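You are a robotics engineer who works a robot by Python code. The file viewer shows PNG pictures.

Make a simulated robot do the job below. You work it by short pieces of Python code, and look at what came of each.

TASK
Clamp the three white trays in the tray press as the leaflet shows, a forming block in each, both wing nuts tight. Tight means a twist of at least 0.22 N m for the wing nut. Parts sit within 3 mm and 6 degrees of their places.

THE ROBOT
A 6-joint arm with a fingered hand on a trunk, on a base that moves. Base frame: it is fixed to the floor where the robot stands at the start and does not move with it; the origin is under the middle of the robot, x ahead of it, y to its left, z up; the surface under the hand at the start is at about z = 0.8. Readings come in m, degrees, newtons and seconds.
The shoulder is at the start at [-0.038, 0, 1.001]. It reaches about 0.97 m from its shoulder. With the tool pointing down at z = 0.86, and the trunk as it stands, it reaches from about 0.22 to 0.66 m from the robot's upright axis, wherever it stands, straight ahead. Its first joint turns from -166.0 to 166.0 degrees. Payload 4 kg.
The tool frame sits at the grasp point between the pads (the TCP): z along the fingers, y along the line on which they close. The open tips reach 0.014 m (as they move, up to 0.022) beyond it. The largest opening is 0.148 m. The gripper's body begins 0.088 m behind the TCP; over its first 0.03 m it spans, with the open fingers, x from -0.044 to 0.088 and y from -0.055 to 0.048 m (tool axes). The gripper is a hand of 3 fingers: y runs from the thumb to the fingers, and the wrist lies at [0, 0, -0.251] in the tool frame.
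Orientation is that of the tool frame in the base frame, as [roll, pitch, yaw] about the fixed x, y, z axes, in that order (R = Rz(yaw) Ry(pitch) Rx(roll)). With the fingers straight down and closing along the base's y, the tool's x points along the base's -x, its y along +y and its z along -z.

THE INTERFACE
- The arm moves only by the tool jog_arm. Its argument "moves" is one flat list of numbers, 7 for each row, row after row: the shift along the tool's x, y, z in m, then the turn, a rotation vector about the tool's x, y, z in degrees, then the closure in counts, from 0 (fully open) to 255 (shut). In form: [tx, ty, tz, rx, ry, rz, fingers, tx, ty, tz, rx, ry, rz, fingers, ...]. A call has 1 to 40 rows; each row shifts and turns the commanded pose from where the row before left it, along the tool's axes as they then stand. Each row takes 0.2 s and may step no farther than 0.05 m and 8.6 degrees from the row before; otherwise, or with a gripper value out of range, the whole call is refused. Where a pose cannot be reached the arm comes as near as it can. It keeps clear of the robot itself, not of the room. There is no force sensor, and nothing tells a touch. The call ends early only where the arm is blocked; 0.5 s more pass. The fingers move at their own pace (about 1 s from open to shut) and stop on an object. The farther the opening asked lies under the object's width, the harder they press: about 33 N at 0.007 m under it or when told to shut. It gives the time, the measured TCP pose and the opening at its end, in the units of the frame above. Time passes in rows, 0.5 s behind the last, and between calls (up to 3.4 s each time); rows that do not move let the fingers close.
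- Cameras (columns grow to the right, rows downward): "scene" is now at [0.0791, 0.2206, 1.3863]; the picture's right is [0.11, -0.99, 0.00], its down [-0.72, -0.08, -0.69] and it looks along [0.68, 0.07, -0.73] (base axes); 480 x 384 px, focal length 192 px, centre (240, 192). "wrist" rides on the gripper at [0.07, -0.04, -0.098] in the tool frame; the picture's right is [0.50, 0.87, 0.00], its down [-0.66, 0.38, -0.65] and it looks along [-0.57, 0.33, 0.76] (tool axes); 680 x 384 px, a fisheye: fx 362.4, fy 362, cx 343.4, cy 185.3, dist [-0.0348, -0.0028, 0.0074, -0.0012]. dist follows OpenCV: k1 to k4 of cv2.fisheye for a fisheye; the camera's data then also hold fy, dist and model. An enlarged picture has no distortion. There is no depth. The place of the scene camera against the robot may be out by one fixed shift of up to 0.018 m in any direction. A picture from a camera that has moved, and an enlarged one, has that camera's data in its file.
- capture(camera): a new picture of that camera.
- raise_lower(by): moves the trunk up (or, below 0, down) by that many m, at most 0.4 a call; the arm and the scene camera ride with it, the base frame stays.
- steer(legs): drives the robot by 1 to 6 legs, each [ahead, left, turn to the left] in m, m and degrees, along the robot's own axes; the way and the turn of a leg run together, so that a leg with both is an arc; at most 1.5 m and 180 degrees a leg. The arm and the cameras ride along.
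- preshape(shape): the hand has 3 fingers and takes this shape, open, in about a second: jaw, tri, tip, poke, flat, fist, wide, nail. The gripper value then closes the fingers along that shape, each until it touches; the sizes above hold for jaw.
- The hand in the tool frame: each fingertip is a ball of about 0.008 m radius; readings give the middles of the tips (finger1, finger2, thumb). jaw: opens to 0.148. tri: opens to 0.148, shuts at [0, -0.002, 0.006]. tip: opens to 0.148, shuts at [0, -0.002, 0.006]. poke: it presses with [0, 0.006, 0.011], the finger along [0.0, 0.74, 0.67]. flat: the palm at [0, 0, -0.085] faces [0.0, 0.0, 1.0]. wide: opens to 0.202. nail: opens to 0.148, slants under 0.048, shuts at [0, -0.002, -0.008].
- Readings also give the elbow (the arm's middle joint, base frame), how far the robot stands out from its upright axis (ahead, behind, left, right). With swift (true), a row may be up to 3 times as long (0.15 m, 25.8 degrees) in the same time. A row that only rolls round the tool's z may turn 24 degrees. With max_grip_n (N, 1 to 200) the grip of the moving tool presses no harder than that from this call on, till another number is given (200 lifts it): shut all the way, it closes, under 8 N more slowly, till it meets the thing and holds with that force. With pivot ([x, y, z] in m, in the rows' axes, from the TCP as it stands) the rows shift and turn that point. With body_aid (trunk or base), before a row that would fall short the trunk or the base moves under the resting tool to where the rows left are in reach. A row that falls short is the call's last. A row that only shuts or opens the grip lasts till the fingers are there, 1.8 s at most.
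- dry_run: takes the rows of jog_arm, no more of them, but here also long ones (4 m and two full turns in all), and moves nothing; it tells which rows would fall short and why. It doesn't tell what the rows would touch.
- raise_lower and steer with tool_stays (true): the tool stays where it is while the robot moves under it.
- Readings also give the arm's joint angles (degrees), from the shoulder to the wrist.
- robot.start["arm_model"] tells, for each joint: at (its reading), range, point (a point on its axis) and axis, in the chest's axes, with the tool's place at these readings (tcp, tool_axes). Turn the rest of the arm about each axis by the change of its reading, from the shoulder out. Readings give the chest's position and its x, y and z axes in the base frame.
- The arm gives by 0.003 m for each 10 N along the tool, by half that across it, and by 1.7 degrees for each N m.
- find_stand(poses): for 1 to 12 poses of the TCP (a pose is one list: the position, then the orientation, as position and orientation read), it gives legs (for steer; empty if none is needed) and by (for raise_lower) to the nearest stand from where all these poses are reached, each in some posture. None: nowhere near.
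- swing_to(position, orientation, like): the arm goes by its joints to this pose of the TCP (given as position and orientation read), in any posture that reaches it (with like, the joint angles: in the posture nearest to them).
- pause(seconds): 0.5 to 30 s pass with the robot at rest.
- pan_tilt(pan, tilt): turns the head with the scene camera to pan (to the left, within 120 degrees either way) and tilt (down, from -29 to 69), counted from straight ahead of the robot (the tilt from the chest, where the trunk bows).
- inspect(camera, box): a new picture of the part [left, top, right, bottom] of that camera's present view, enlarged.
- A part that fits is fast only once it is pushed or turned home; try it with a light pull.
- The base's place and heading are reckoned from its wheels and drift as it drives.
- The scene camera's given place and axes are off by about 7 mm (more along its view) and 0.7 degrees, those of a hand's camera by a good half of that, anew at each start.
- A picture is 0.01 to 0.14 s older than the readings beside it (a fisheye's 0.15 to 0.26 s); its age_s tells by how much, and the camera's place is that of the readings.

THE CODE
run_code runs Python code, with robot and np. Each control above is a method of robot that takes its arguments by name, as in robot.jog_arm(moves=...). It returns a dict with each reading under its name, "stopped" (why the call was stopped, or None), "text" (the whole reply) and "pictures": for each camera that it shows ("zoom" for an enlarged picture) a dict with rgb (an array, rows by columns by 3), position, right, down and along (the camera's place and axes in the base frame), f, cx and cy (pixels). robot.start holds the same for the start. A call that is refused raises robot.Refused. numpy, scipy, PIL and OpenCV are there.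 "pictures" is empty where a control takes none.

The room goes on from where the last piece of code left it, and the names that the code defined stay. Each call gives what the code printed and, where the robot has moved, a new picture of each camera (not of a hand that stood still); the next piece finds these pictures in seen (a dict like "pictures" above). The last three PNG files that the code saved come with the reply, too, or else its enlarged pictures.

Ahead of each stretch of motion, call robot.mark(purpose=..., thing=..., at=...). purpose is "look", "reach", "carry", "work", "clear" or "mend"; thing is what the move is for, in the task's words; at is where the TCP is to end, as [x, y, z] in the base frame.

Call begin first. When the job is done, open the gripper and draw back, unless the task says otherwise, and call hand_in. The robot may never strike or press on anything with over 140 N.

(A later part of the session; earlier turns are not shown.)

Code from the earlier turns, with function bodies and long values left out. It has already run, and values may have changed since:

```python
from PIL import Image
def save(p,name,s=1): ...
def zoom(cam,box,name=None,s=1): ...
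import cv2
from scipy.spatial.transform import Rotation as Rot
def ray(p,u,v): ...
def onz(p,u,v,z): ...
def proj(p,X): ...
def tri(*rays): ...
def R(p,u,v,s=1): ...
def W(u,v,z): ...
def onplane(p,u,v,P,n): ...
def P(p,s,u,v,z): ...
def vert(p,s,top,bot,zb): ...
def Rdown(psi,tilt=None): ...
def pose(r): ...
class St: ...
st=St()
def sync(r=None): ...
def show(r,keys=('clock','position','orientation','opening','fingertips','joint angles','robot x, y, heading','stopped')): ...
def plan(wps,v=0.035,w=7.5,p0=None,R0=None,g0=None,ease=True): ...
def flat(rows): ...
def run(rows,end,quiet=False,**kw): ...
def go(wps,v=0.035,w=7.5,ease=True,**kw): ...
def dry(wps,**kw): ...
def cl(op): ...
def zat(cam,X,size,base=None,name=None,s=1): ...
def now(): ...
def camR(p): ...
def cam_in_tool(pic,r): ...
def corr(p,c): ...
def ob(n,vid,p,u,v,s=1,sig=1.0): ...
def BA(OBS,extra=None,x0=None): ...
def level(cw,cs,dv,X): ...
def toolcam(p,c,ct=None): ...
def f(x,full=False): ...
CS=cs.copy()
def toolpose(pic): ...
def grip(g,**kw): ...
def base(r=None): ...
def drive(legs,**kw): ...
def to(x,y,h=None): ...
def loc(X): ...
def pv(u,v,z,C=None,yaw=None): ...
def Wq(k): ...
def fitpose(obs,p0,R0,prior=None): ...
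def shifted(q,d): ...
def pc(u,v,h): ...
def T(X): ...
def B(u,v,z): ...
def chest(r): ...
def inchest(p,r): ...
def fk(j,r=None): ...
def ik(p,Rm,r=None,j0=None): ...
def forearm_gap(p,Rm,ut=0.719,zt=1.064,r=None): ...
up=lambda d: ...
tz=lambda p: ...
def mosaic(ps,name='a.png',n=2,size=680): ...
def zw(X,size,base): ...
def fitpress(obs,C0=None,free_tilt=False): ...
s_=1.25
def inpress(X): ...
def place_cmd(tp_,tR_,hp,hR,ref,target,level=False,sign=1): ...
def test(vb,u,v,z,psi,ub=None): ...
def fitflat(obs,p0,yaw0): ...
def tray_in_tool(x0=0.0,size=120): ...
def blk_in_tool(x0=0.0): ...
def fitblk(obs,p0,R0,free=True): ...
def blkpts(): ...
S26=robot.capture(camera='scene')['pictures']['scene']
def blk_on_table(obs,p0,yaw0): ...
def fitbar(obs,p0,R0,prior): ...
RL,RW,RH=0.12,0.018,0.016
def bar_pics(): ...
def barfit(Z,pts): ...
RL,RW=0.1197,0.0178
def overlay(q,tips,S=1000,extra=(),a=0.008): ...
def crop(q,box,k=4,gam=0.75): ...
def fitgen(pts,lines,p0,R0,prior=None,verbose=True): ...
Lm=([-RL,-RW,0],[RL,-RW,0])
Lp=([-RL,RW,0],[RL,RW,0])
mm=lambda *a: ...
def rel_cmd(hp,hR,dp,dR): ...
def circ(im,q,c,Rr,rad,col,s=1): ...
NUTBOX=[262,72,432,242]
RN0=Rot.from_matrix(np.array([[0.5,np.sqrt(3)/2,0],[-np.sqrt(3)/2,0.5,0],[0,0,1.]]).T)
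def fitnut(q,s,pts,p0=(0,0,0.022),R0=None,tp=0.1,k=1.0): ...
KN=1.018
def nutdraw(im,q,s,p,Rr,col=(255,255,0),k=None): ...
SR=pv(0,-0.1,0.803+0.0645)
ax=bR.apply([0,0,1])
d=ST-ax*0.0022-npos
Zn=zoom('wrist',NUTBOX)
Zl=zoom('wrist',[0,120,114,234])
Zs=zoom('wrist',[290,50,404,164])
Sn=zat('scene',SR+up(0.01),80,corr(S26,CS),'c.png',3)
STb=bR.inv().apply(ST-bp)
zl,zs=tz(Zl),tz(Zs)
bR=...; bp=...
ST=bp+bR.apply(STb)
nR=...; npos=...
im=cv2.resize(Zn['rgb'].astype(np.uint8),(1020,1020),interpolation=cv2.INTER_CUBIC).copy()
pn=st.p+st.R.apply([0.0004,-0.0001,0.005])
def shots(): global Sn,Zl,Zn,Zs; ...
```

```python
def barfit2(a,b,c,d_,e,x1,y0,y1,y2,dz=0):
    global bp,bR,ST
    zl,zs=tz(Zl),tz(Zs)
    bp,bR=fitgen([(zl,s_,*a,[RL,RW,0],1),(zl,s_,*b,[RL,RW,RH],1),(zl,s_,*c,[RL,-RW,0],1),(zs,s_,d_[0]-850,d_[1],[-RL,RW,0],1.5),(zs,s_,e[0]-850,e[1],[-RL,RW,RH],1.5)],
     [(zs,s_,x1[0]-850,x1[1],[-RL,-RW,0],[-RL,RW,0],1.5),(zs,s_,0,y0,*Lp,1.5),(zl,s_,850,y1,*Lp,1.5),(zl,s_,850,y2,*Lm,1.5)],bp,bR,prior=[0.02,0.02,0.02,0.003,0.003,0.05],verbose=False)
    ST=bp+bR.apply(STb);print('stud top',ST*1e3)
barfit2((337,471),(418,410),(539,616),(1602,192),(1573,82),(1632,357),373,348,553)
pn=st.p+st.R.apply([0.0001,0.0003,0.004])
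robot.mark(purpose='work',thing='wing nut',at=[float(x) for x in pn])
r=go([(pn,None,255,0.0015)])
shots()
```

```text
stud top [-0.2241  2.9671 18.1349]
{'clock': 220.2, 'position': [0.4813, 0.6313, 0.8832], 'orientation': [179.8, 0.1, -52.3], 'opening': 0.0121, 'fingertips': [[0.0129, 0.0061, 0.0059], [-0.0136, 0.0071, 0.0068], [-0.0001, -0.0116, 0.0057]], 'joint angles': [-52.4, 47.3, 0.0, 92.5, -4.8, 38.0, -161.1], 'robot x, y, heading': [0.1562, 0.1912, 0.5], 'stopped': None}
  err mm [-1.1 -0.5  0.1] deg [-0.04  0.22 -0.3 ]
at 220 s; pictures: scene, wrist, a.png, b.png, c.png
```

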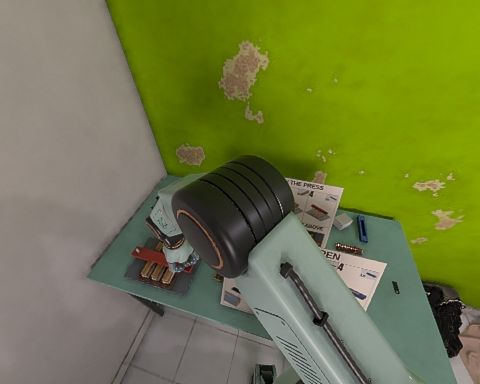

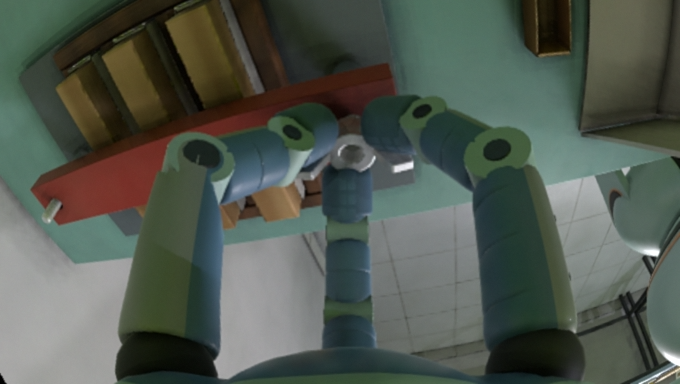

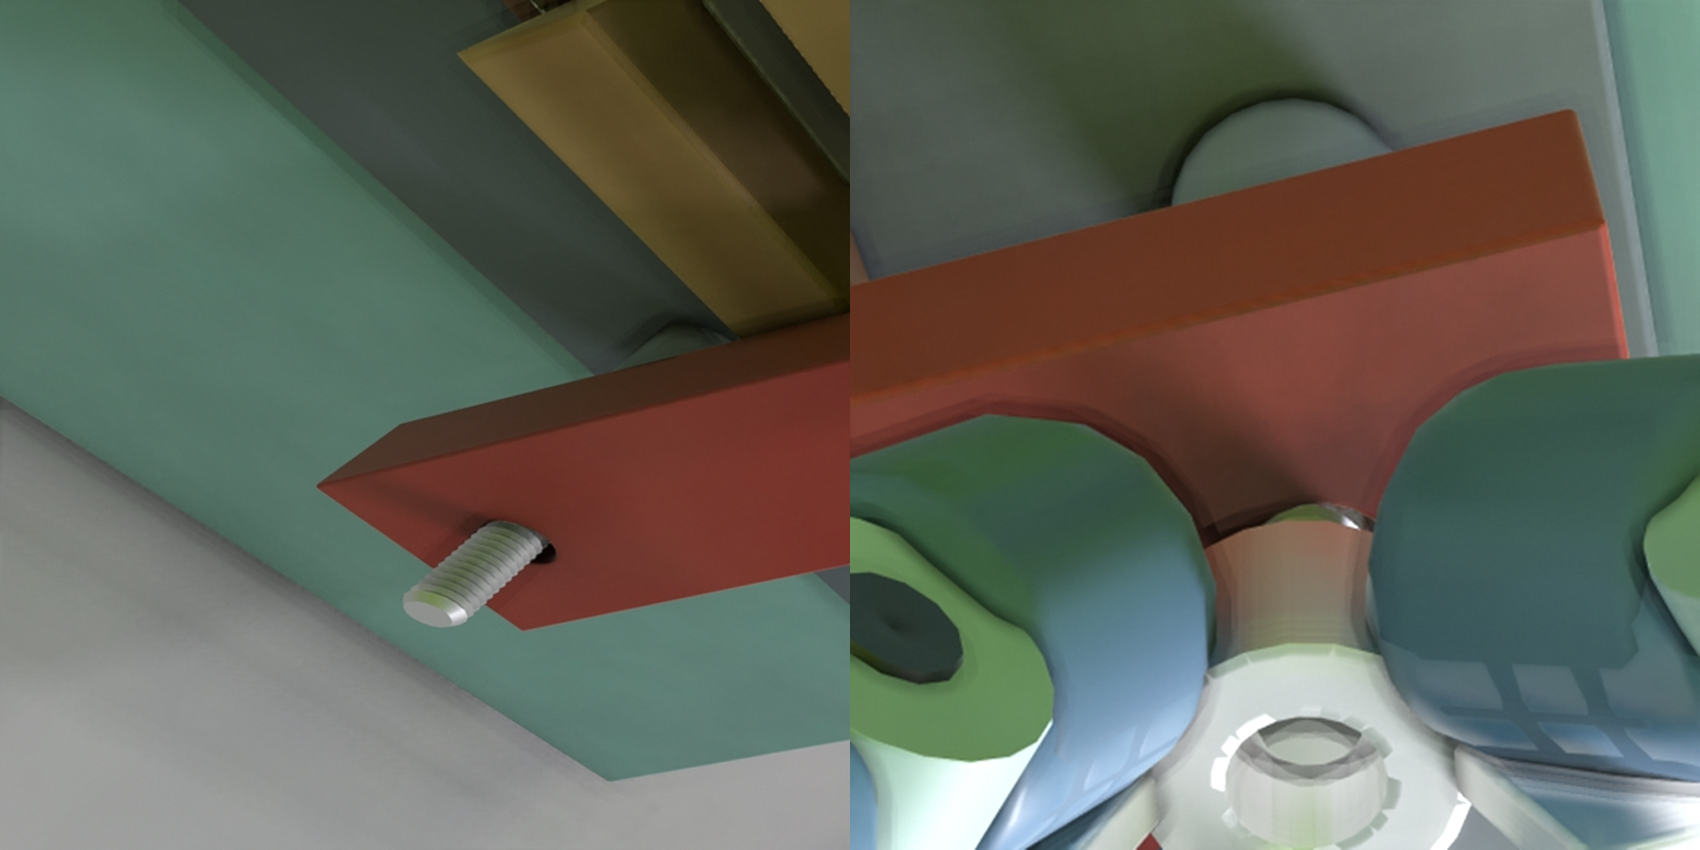

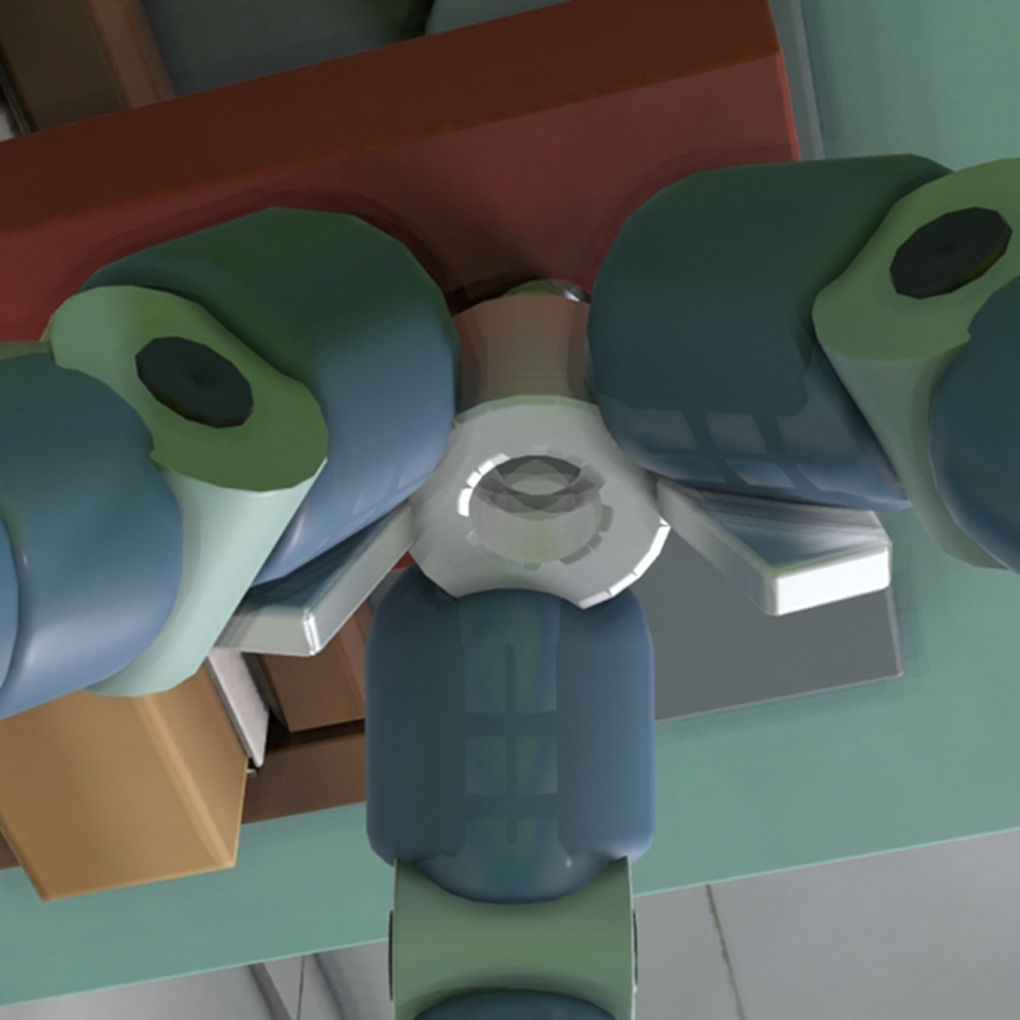

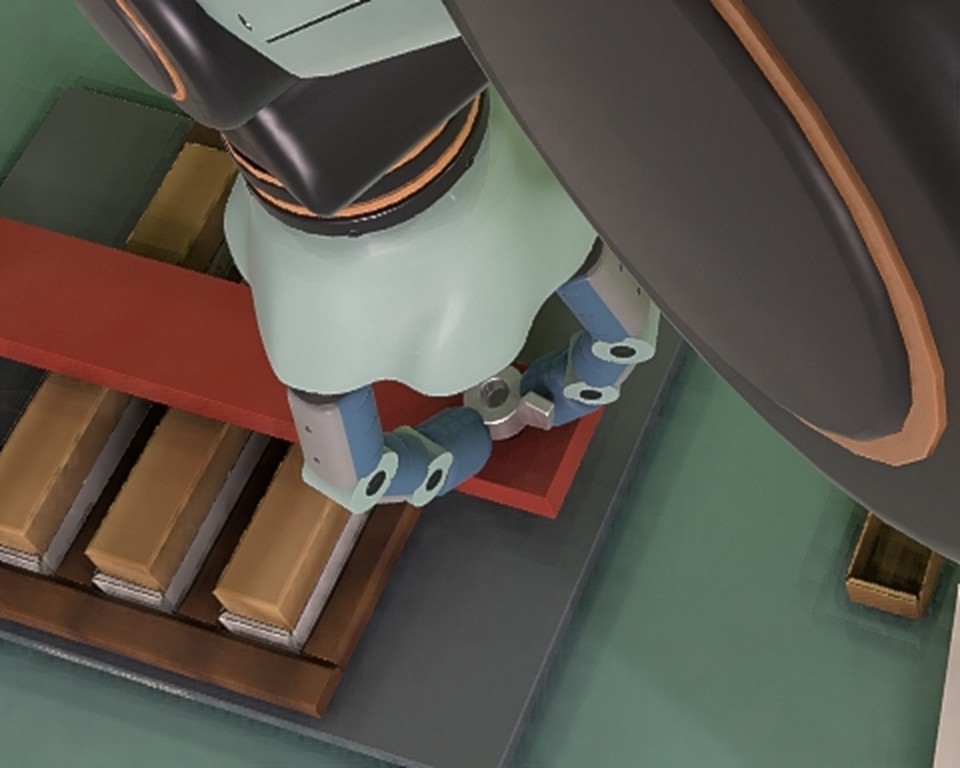

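```python
barfit2((317,486),(400,424),(523,630),(1604,222),(1574,109),(1628,357),400,362,564)
pn=st.p+st.R.apply([0.0001,0.0001,0.005])
robot.mark(purpose='work',thing='wing nut',at=[float(x) for x in pn])
r=go([(pn,None,255,0.0017)])
shots()
```

```text
stud top [-0.6967  2.9999 15.1517]
{'clock': 221.1, 'position': [0.4815, 0.6312, 0.8794], 'orientation': [179.9, 0.1, -52.3], 'opening': 0.012, 'fingertips': [[0.0129, 0.0061, 0.0059], [-0.0136, 0.0071, 0.0068], [-0.0003, -0.0123, 0.006]], 'joint angles': [-52.4, 47.6, 0.0, 92.6, -4.9, 37.6, -161.1], 'robot x, y, heading': [0.1562, 0.1912, 0.5], 'stopped': None}
  err mm [-0.9 -0.5  1.3] deg [ 0.02  0.14 -0.3 ]
at 221 s; pictures: scene, wrist, a.png, b.png, c.png
```

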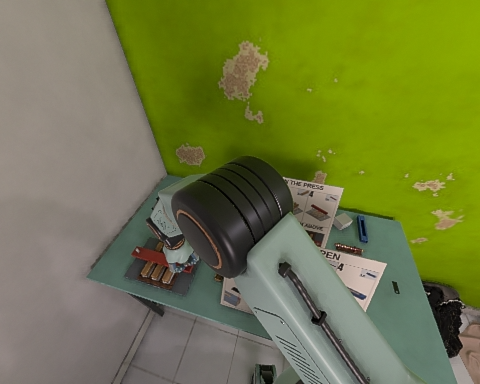

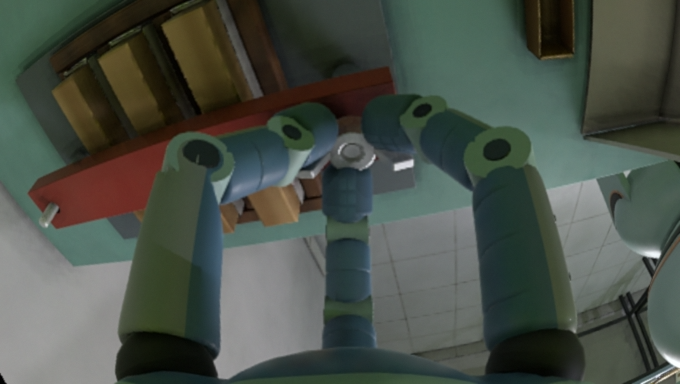

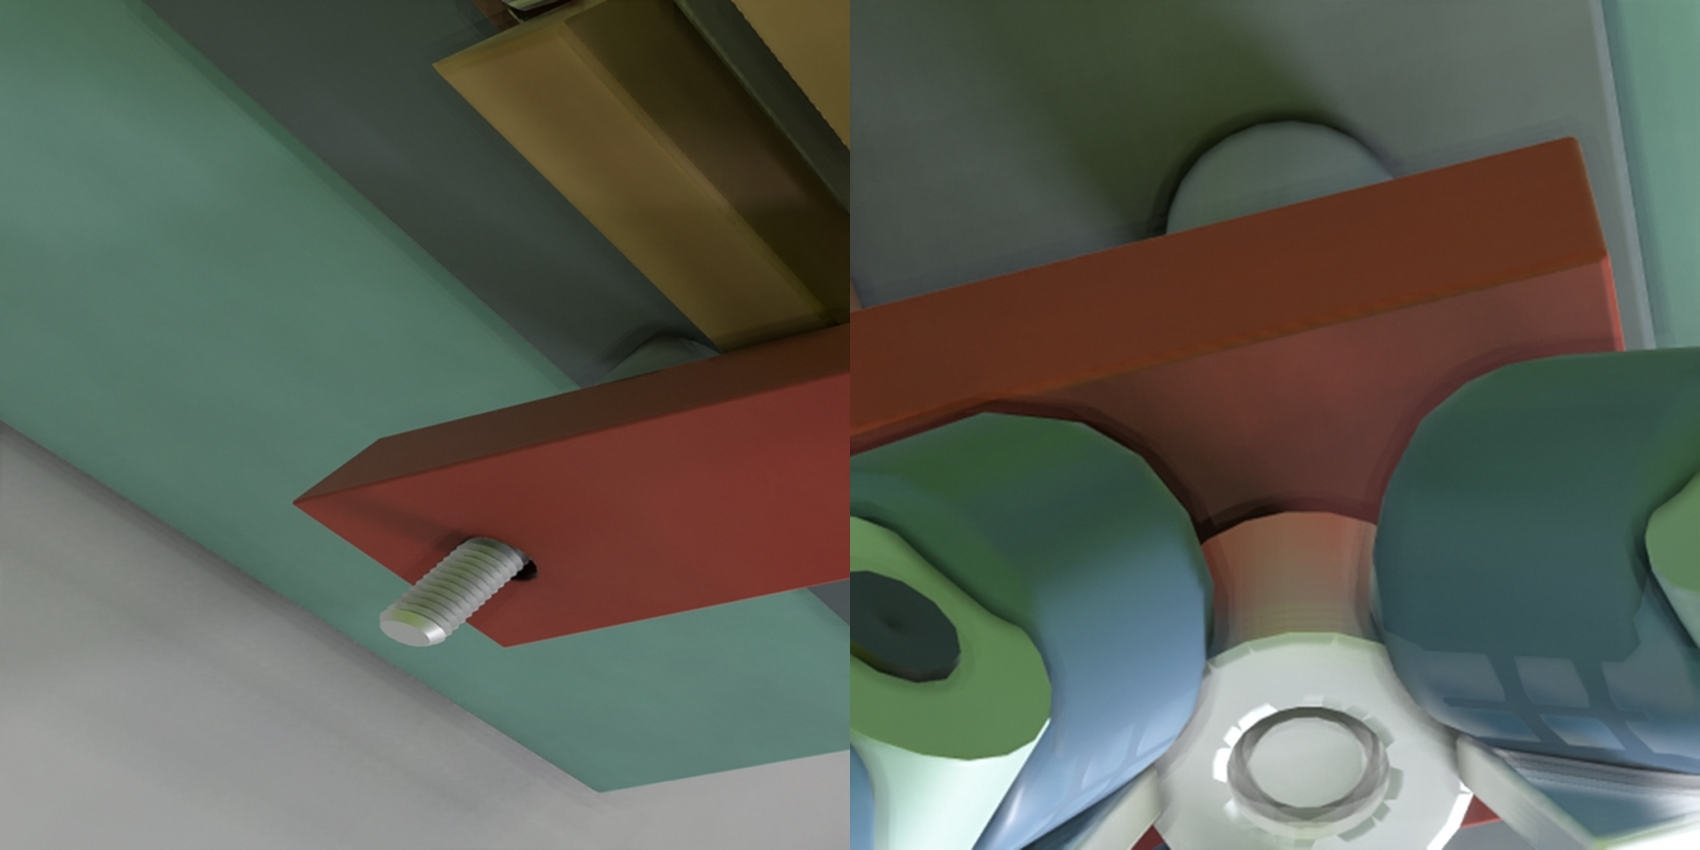

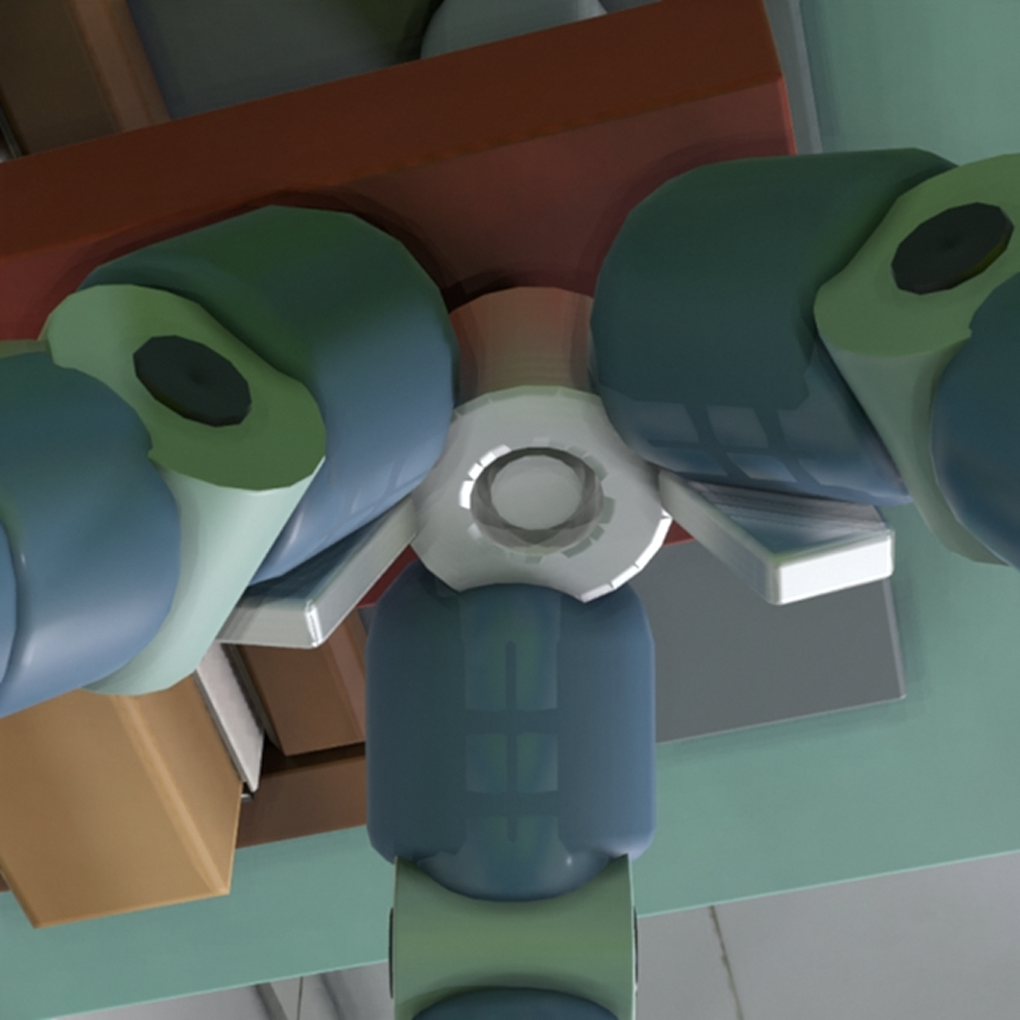

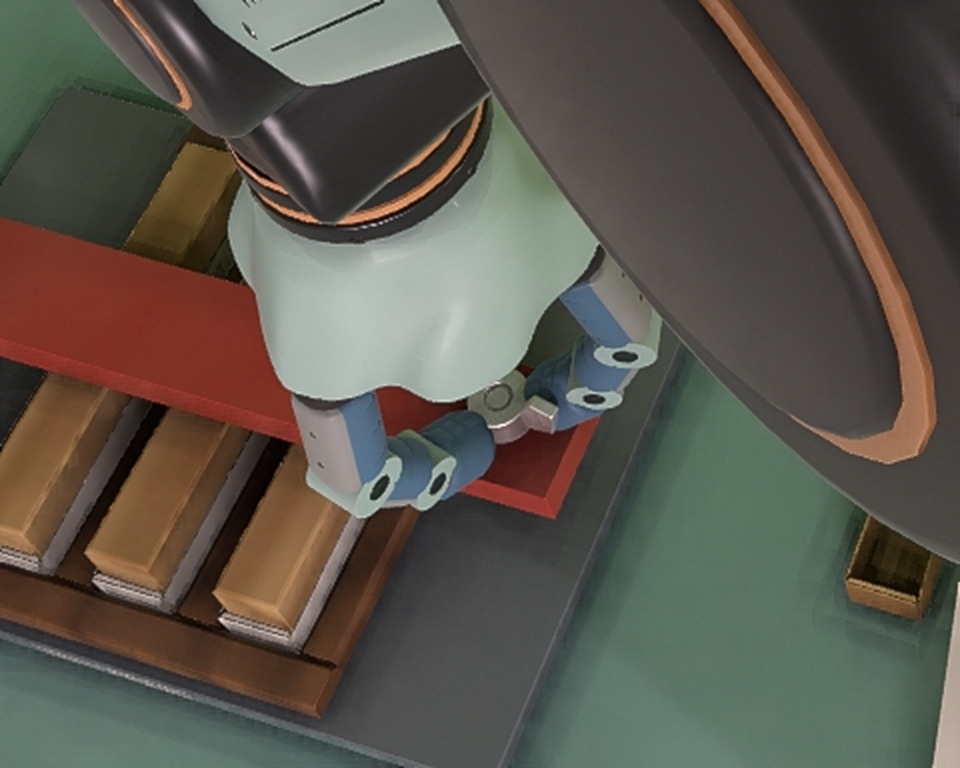

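```python
barfit2((292,502),(379,438),(506,647),(1607,256),(1575,137),(1622,350),434,371,578)
npos,nR=fitnut(tz(Zn),1.5,dict(c=(536,501),itL=(314,604),itLf=(314,646),otR=(893,531),itR=(776,562),itRf=(776,605),otRf=(893,573),bn=(527,287),tn=(532,387)),tp=0.2,k=KN)
ax=bR.apply([0,0,1]);print('gap to bar',(bp-npos)@ax*1e3, 'axis',ax)
im=cv2.resize(Zn['rgb'].astype(np.uint8),(1020,1020),interpolation=cv2.INTER_CUBIC).copy();nutdraw(im,tz(Zn),1.5,npos,nR)
circ(im,tz(Zn),ST,bR,0.00315,(0,255,255),1.5)
Image.fromarray(im).save('a.png')
print(st.last['text'])
```

```text
stud top [-1.1359  2.9425 11.6175]
res [ 1.5 -0.6 -0.9 -0.7  3.2 -0.3  1.3  0.7 -1.  -0.4 -0.5  0.2  0.8  1.8 -1.9  0.7 -2.6 -1.2 -0.   0.  -0.   0.   0.  -0. ]
nut base [-0.33  2.37 20.88] tilt/yaw [ 0.29  0.41 -6.09]
gap to bar 6.4330842930750745 axis [ 0.0032 -0.0109  0.9999]
clock: 221.1
position: [0.4815, 0.6312, 0.8794]
orientation: [179.9, 0.1, -52.3]
opening: 0.012
shape: jaw
fingertips: [[0.0129, 0.0061, 0.0059], [-0.0136, 0.0071, 0.0068], [-0.0003, -0.0123, 0.006]]
joint angles: [-52.4, 47.6, 0.0, 92.6, -4.9, 37.6, -161.1]
elbow: [0.3468, 0.4334, 1.381]
joints allow a turn about the tool's z of: [330.0, -10.0]
trunk travel left (down, up): [-0.317, 0.0]
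robot x, y, heading: [0.1562, 0.1912, 0.5]
stands out: [0.431, 0.26, 0.498, 0.26]
chest position: [0.1211, 0.1897, 1.1718]
chest axes: [[0.9977, 0.0095, -0.0677], [-0.0095, 1.0, 0.0001], [0.0677, 0.0005, 0.9977]]
head pan, tilt: [6.2, 46.7]
at 221 s; pictures: a.png
```

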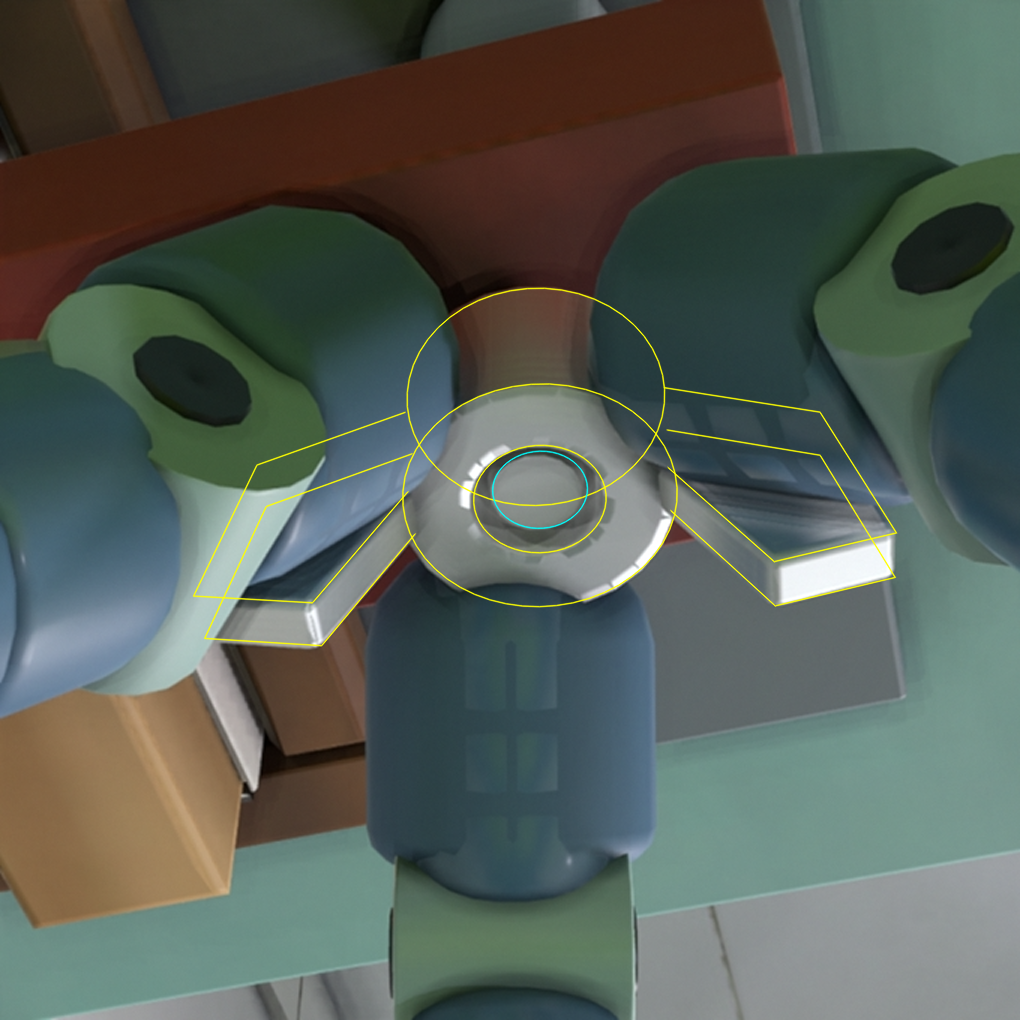

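```python
def turn(deg,dz=0.0,piv=(0,0),step=16,g=None,ease=True,**kw):
    """roll about the tool's z through piv (tool x,y); dz along the tool"""
    n=max(1,int(np.ceil(abs(deg)/step+(1 if ease and abs(deg)>2*step else 0))));w=np.ones(n)
    if ease and n>2: w[0]=w[-1]=0.5
    w/=w.sum();rows=[];p,Rr=st.p.copy(),st.R;g=st.g if g is None else g;c=np.array([piv[0],piv[1],0.])
    for k in w:
        D=Rot.from_euler('z',deg*k,degrees=True);t=c-D.apply(c)+[0,0,dz*k]
        rows.append([*t,0,0,deg*k,float(np.round(g))]);p=p+Rr.apply(t);Rr=Rr*D
    return rows,(p,Rr,g)
robot.mark(purpose='work',thing='wing nut',at=[float(x) for x in st.p-up(0.001)])
rows,end=turn(180,0.0008,(-0.0006,0.0022),step=15)
r=run(rows,end,swift=True)
W54=robot.capture(camera='wrist')['pictures']['wrist']
Zn=zoom('wrist',NUTBOX);Zs=zoom('wrist',[290,50,404,164]);mosaic([Zn,Zs],'a.png',size=850)
Sn=zat('scene',SR+up(0.01),80,corr(S26,CS),'c.png',2)
```

```text
{'clock': 224.2, 'position': [0.4772, 0.6293, 0.876], 'orientation': [-179.8, 0.0, 127.9], 'opening': 0.0129, 'fingertips': [[0.0127, 0.0064, 0.0048], [-0.014, 0.0065, 0.0056], [-0.0005, -0.0124, 0.0053]], 'joint angles': [-52.6, 47.5, 0.0, 93.2, -5.0, 37.3, 19.2], 'robot x, y, heading': [0.1562, 0.1912, 0.5], 'stopped': None}
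  err mm [-1.  -0.6 -1.3] deg [-0.12  0.16 -0.1 ]
at 224 s; pictures: scene, wrist, a.png, c.png
```

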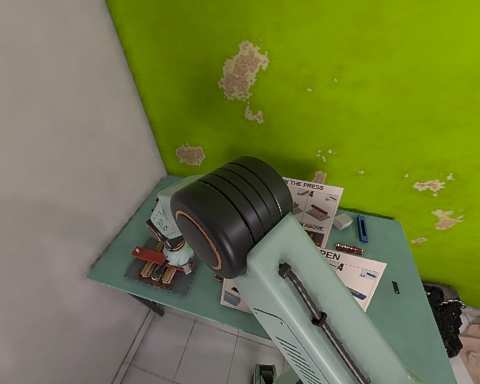

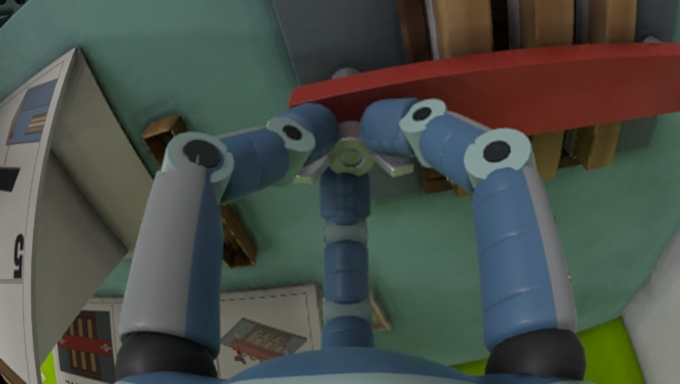

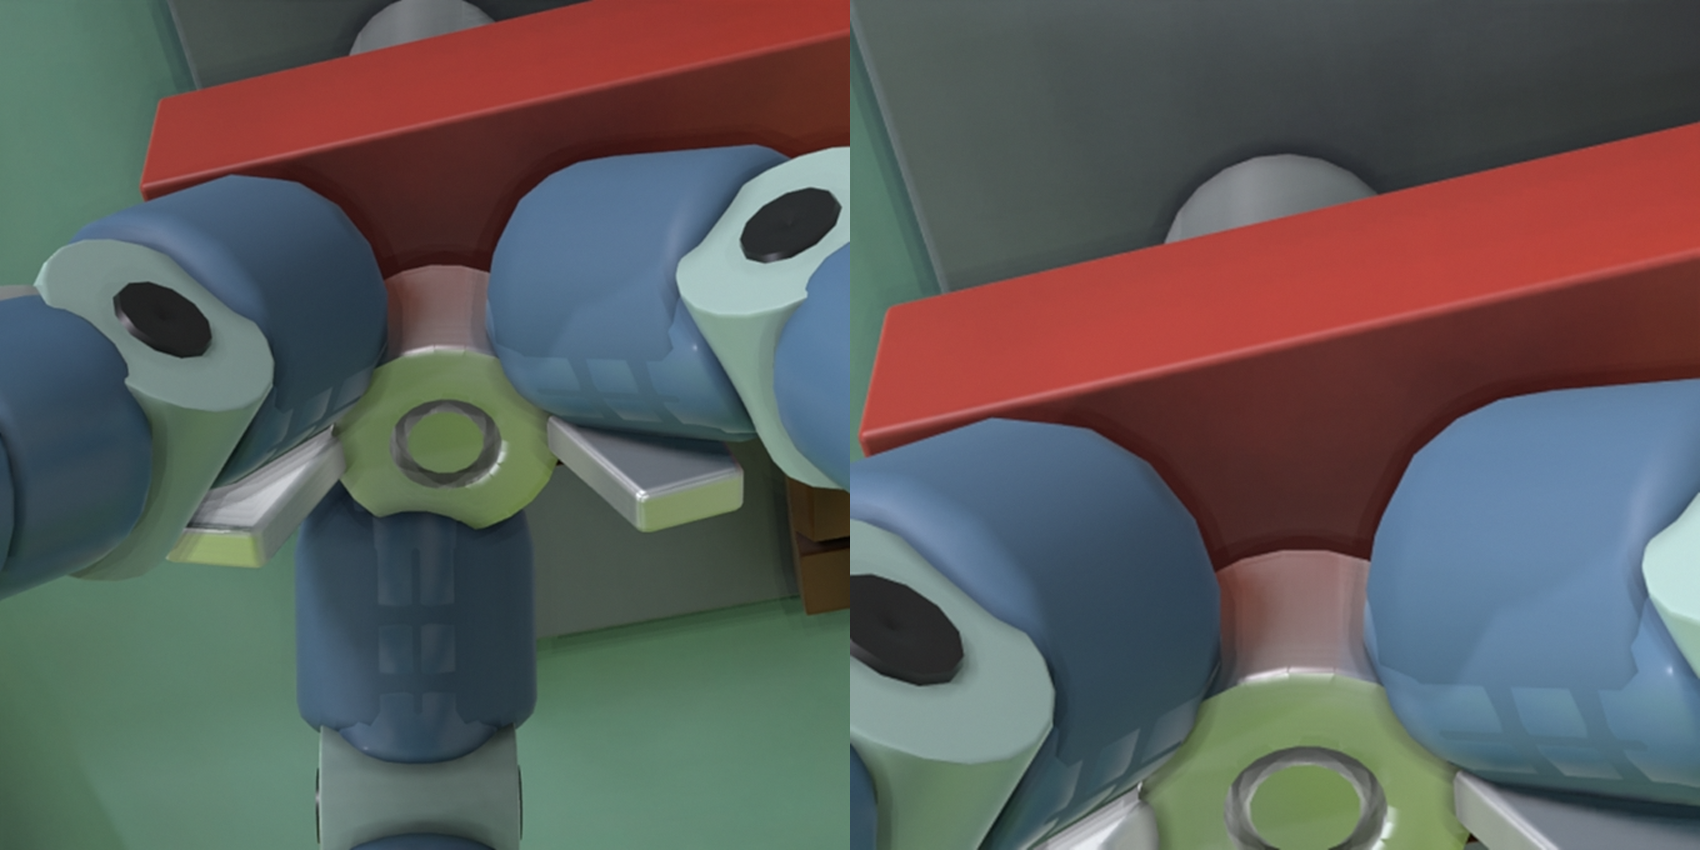

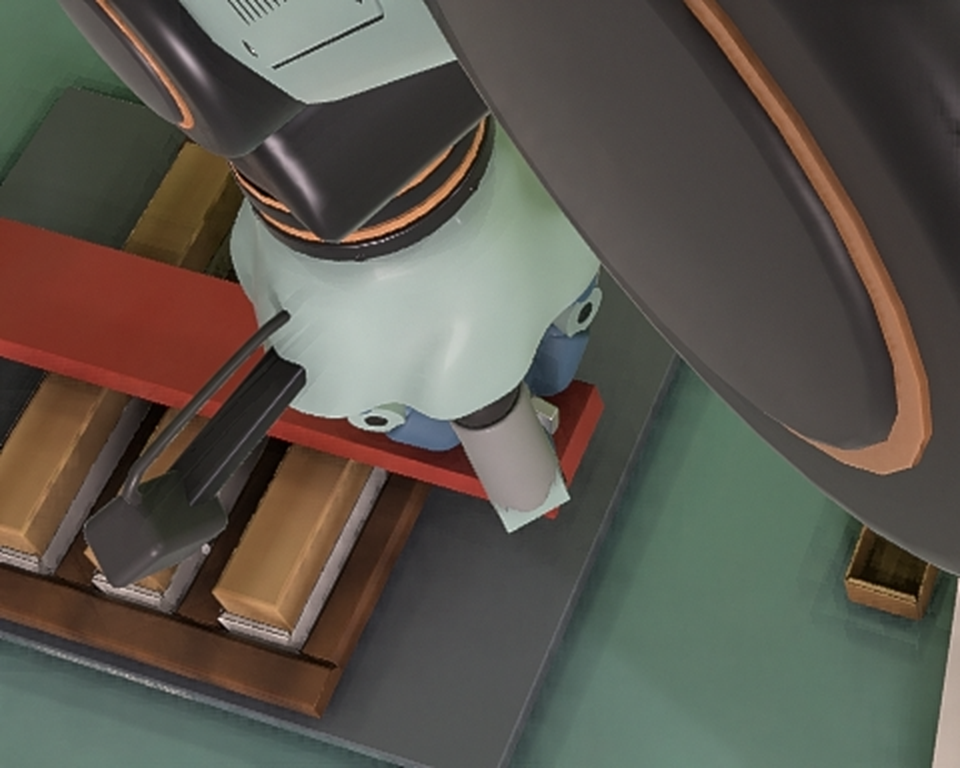

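```python
npos,nR=fitnut(tz(Zn),s_,dict(c=(446,443),itL=(262,531),itLf=(262,567),otR=(743,471),itR=(642,497),itRf=(642,531),otRf=(743,507),otLf=(165,560),bn=(441,265),tn=(441,346)),tp=0.2,k=KN)
robot.mark(purpose='work',thing='wing nut',at=[float(x) for x in st.p-up(0.0005)])
rows,end=turn(143,0.0003,(-0.0008,0.0022),step=18)
r=run(rows,end,swift=True)
W55=robot.capture(camera='wrist')['pictures']['wrist']
Zn=zoom('wrist',NUTBOX);Zs=zoom('wrist',[290,90,404,204]);mosaic([Zn,Zs],'a.png',size=850)
Sn=zat('scene',SR+up(0.01),80,corr(S26,CS),'c.png',2)
```

```text
res [ 1.5 -0.3 -2.5 -0.7  1.8 -1.1  0.9  0.6  0.  -0.5  0.8  0.9  0.7  0.9  2.  -0.9 -2.8  0.4 -2.4  0.7 -0.   0.1 -0.1 -0.   0.1 -0. ]
nut base [-1.56  3.18 19.45] tilt/yaw [-0.41  0.79 -6.66]
{'clock': 226.5, 'position': [0.4804, 0.6326, 0.8765], 'orientation': [179.9, 0.0, -15.2], 'opening': 0.0129, 'fingertips': [[0.0145, 0.0069, 0.0048], [-0.0131, 0.0063, 0.0051], [0.0001, -0.0124, 0.0052]], 'joint angles': [-52.5, 47.9, 0.0, 92.4, -4.9, 37.5, 162.0], 'robot x, y, heading': [0.1562, 0.1913, 0.5], 'stopped': None}
  err mm [-1.4  0.  -0.5] deg [-0.1   0.03 -0.2 ]
at 226 s; pictures: scene, wrist, a.png, c.png
```

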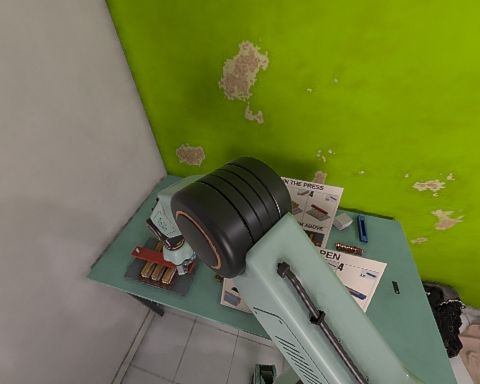

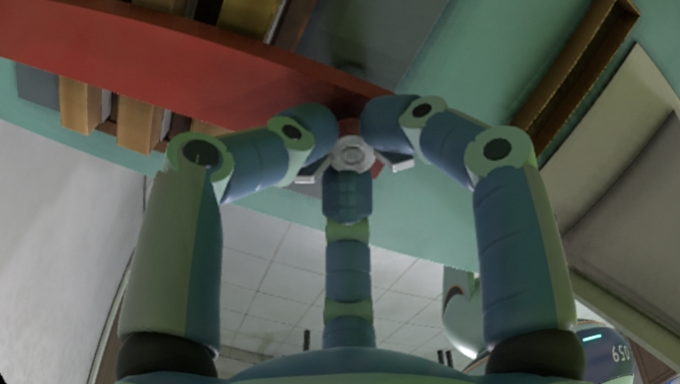

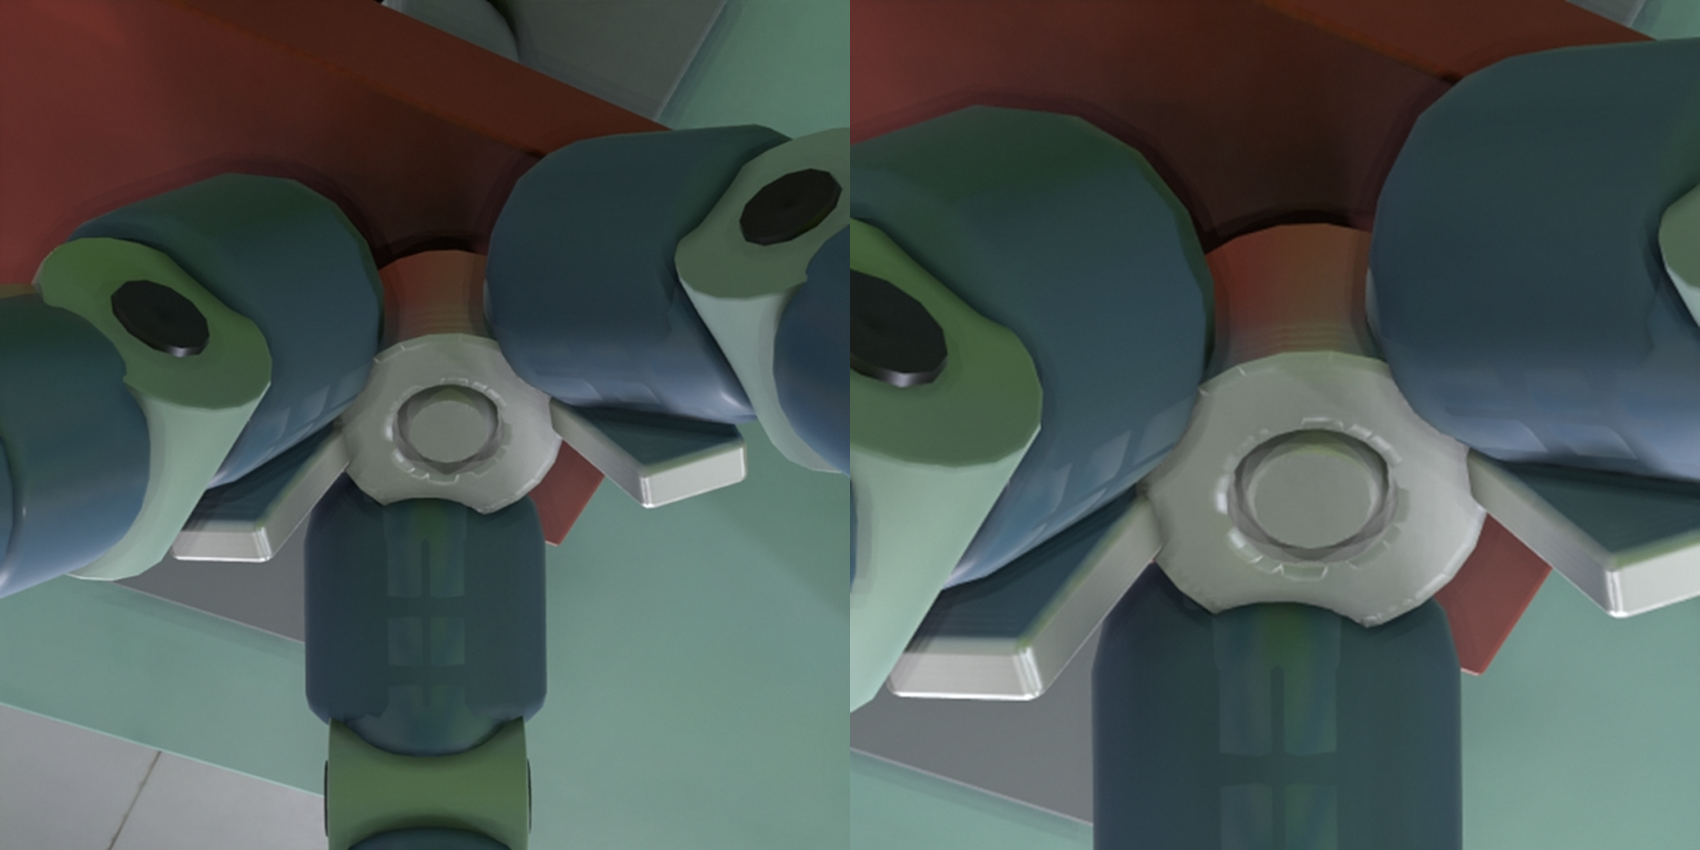

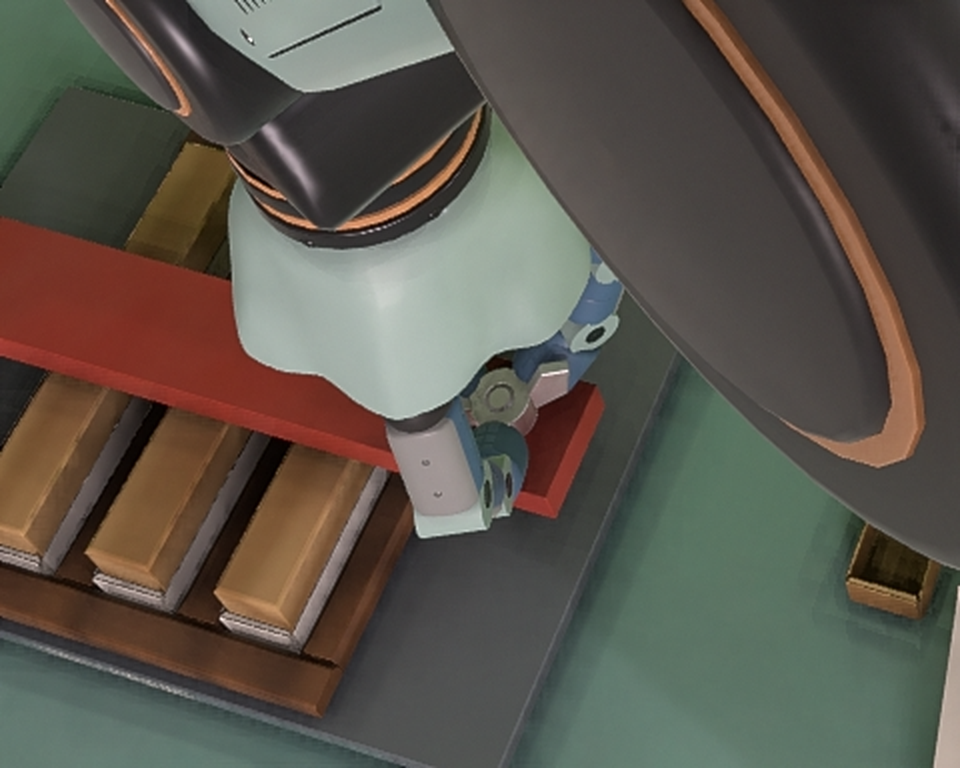

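```python
npos,nR=fitnut(tz(Zn),s_,dict(c=(448,426),itL=(269,527),itLf=(269,562),otR=(746,446),itR=(646,473),itRf=(646,508),otRf=(746,480),otLf=(171,558),bn=(440,250),tn=(442,333)),tp=0.2,k=KN)
AX=st.p+st.R.apply([-0.0008,0.0022,0])+Rdown(308).apply([0.0005,-0.0003,0]);AX[2]=st.p[2];print(AX)
yawoff=np.degrees((nR*RN0.inv()).as_rotvec())[2]
def chain(*steps):
    """steps: callables that plan from st; gives all rows"""
    keep=(st.p.copy(),st.R,st.g);rows=[]
    for f in steps:
        rw,end=f();rows+=rw;st.p,st.R,st.g=end
    end=(st.p,st.R,st.g);st.p,st.R,st.g=keep;return rows,end
def setg(g,n=1,p=None):
    def f():
        t=np.zeros(3) if p is None else st.R.inv().apply(p-st.p)/n
        return [[*t,0,0,0,float(np.round(g))]]*n,(st.p if p is None else np.array(p),st.R,g)
    return f
GO=cl(0.054)
robot.mark(purpose='reach',thing='wing nut',at=[float(x) for x in AX])
rows,end=chain(setg(GO,2,AX),lambda:turn(-300+yawoff,step=24))
r=run(rows,end,max_grip_n=9)
W56=robot.capture(camera='wrist')['pictures']['wrist']
Zn=zoom('wrist',NUTBOX);Zs=zoom('wrist',[290,90,404,204]);mosaic([Zn,Zs],'a.png',size=850)
Sn=zat('scene',SR+up(0.01),80,corr(S26,CS),'c.png',2)
```

```text
res [ 2.   0.9 -3.1 -1.7  2.2 -2.   1.  -0.1 -0.2  0.8  1.5  1.4  1.7  1.2  3.3 -1.4 -4.4  0.5 -4.   0.4 -0.   0.1 -0.   0.1  0.1 -0.1]
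nut base [-0.63  2.71 20.24] tilt/yaw [ 0.77  1.28 -9.09]
[0.481  0.6305 0.877 ]
{'clock': 230.2, 'position': [0.4807, 0.6294, 0.8747], 'orientation': [-179.8, -0.2, -65.5], 'opening': 0.0545, 'fingertips': [[0.03, 0.0181, 0.0062], [-0.0305, 0.0166, 0.0065], [-0.0001, -0.0356, 0.0065]], 'joint angles': [-52.5, 47.7, 0.0, 93.2, -5.4, 36.8, -147.2], 'robot x, y, heading': [0.1562, 0.1912, 0.6], 'stopped': None}
  err mm [-0.3 -1.1 -2.3] deg [-0.1  -0.26  0.41]
at 230 s; pictures: scene, wrist, a.png, c.png
```

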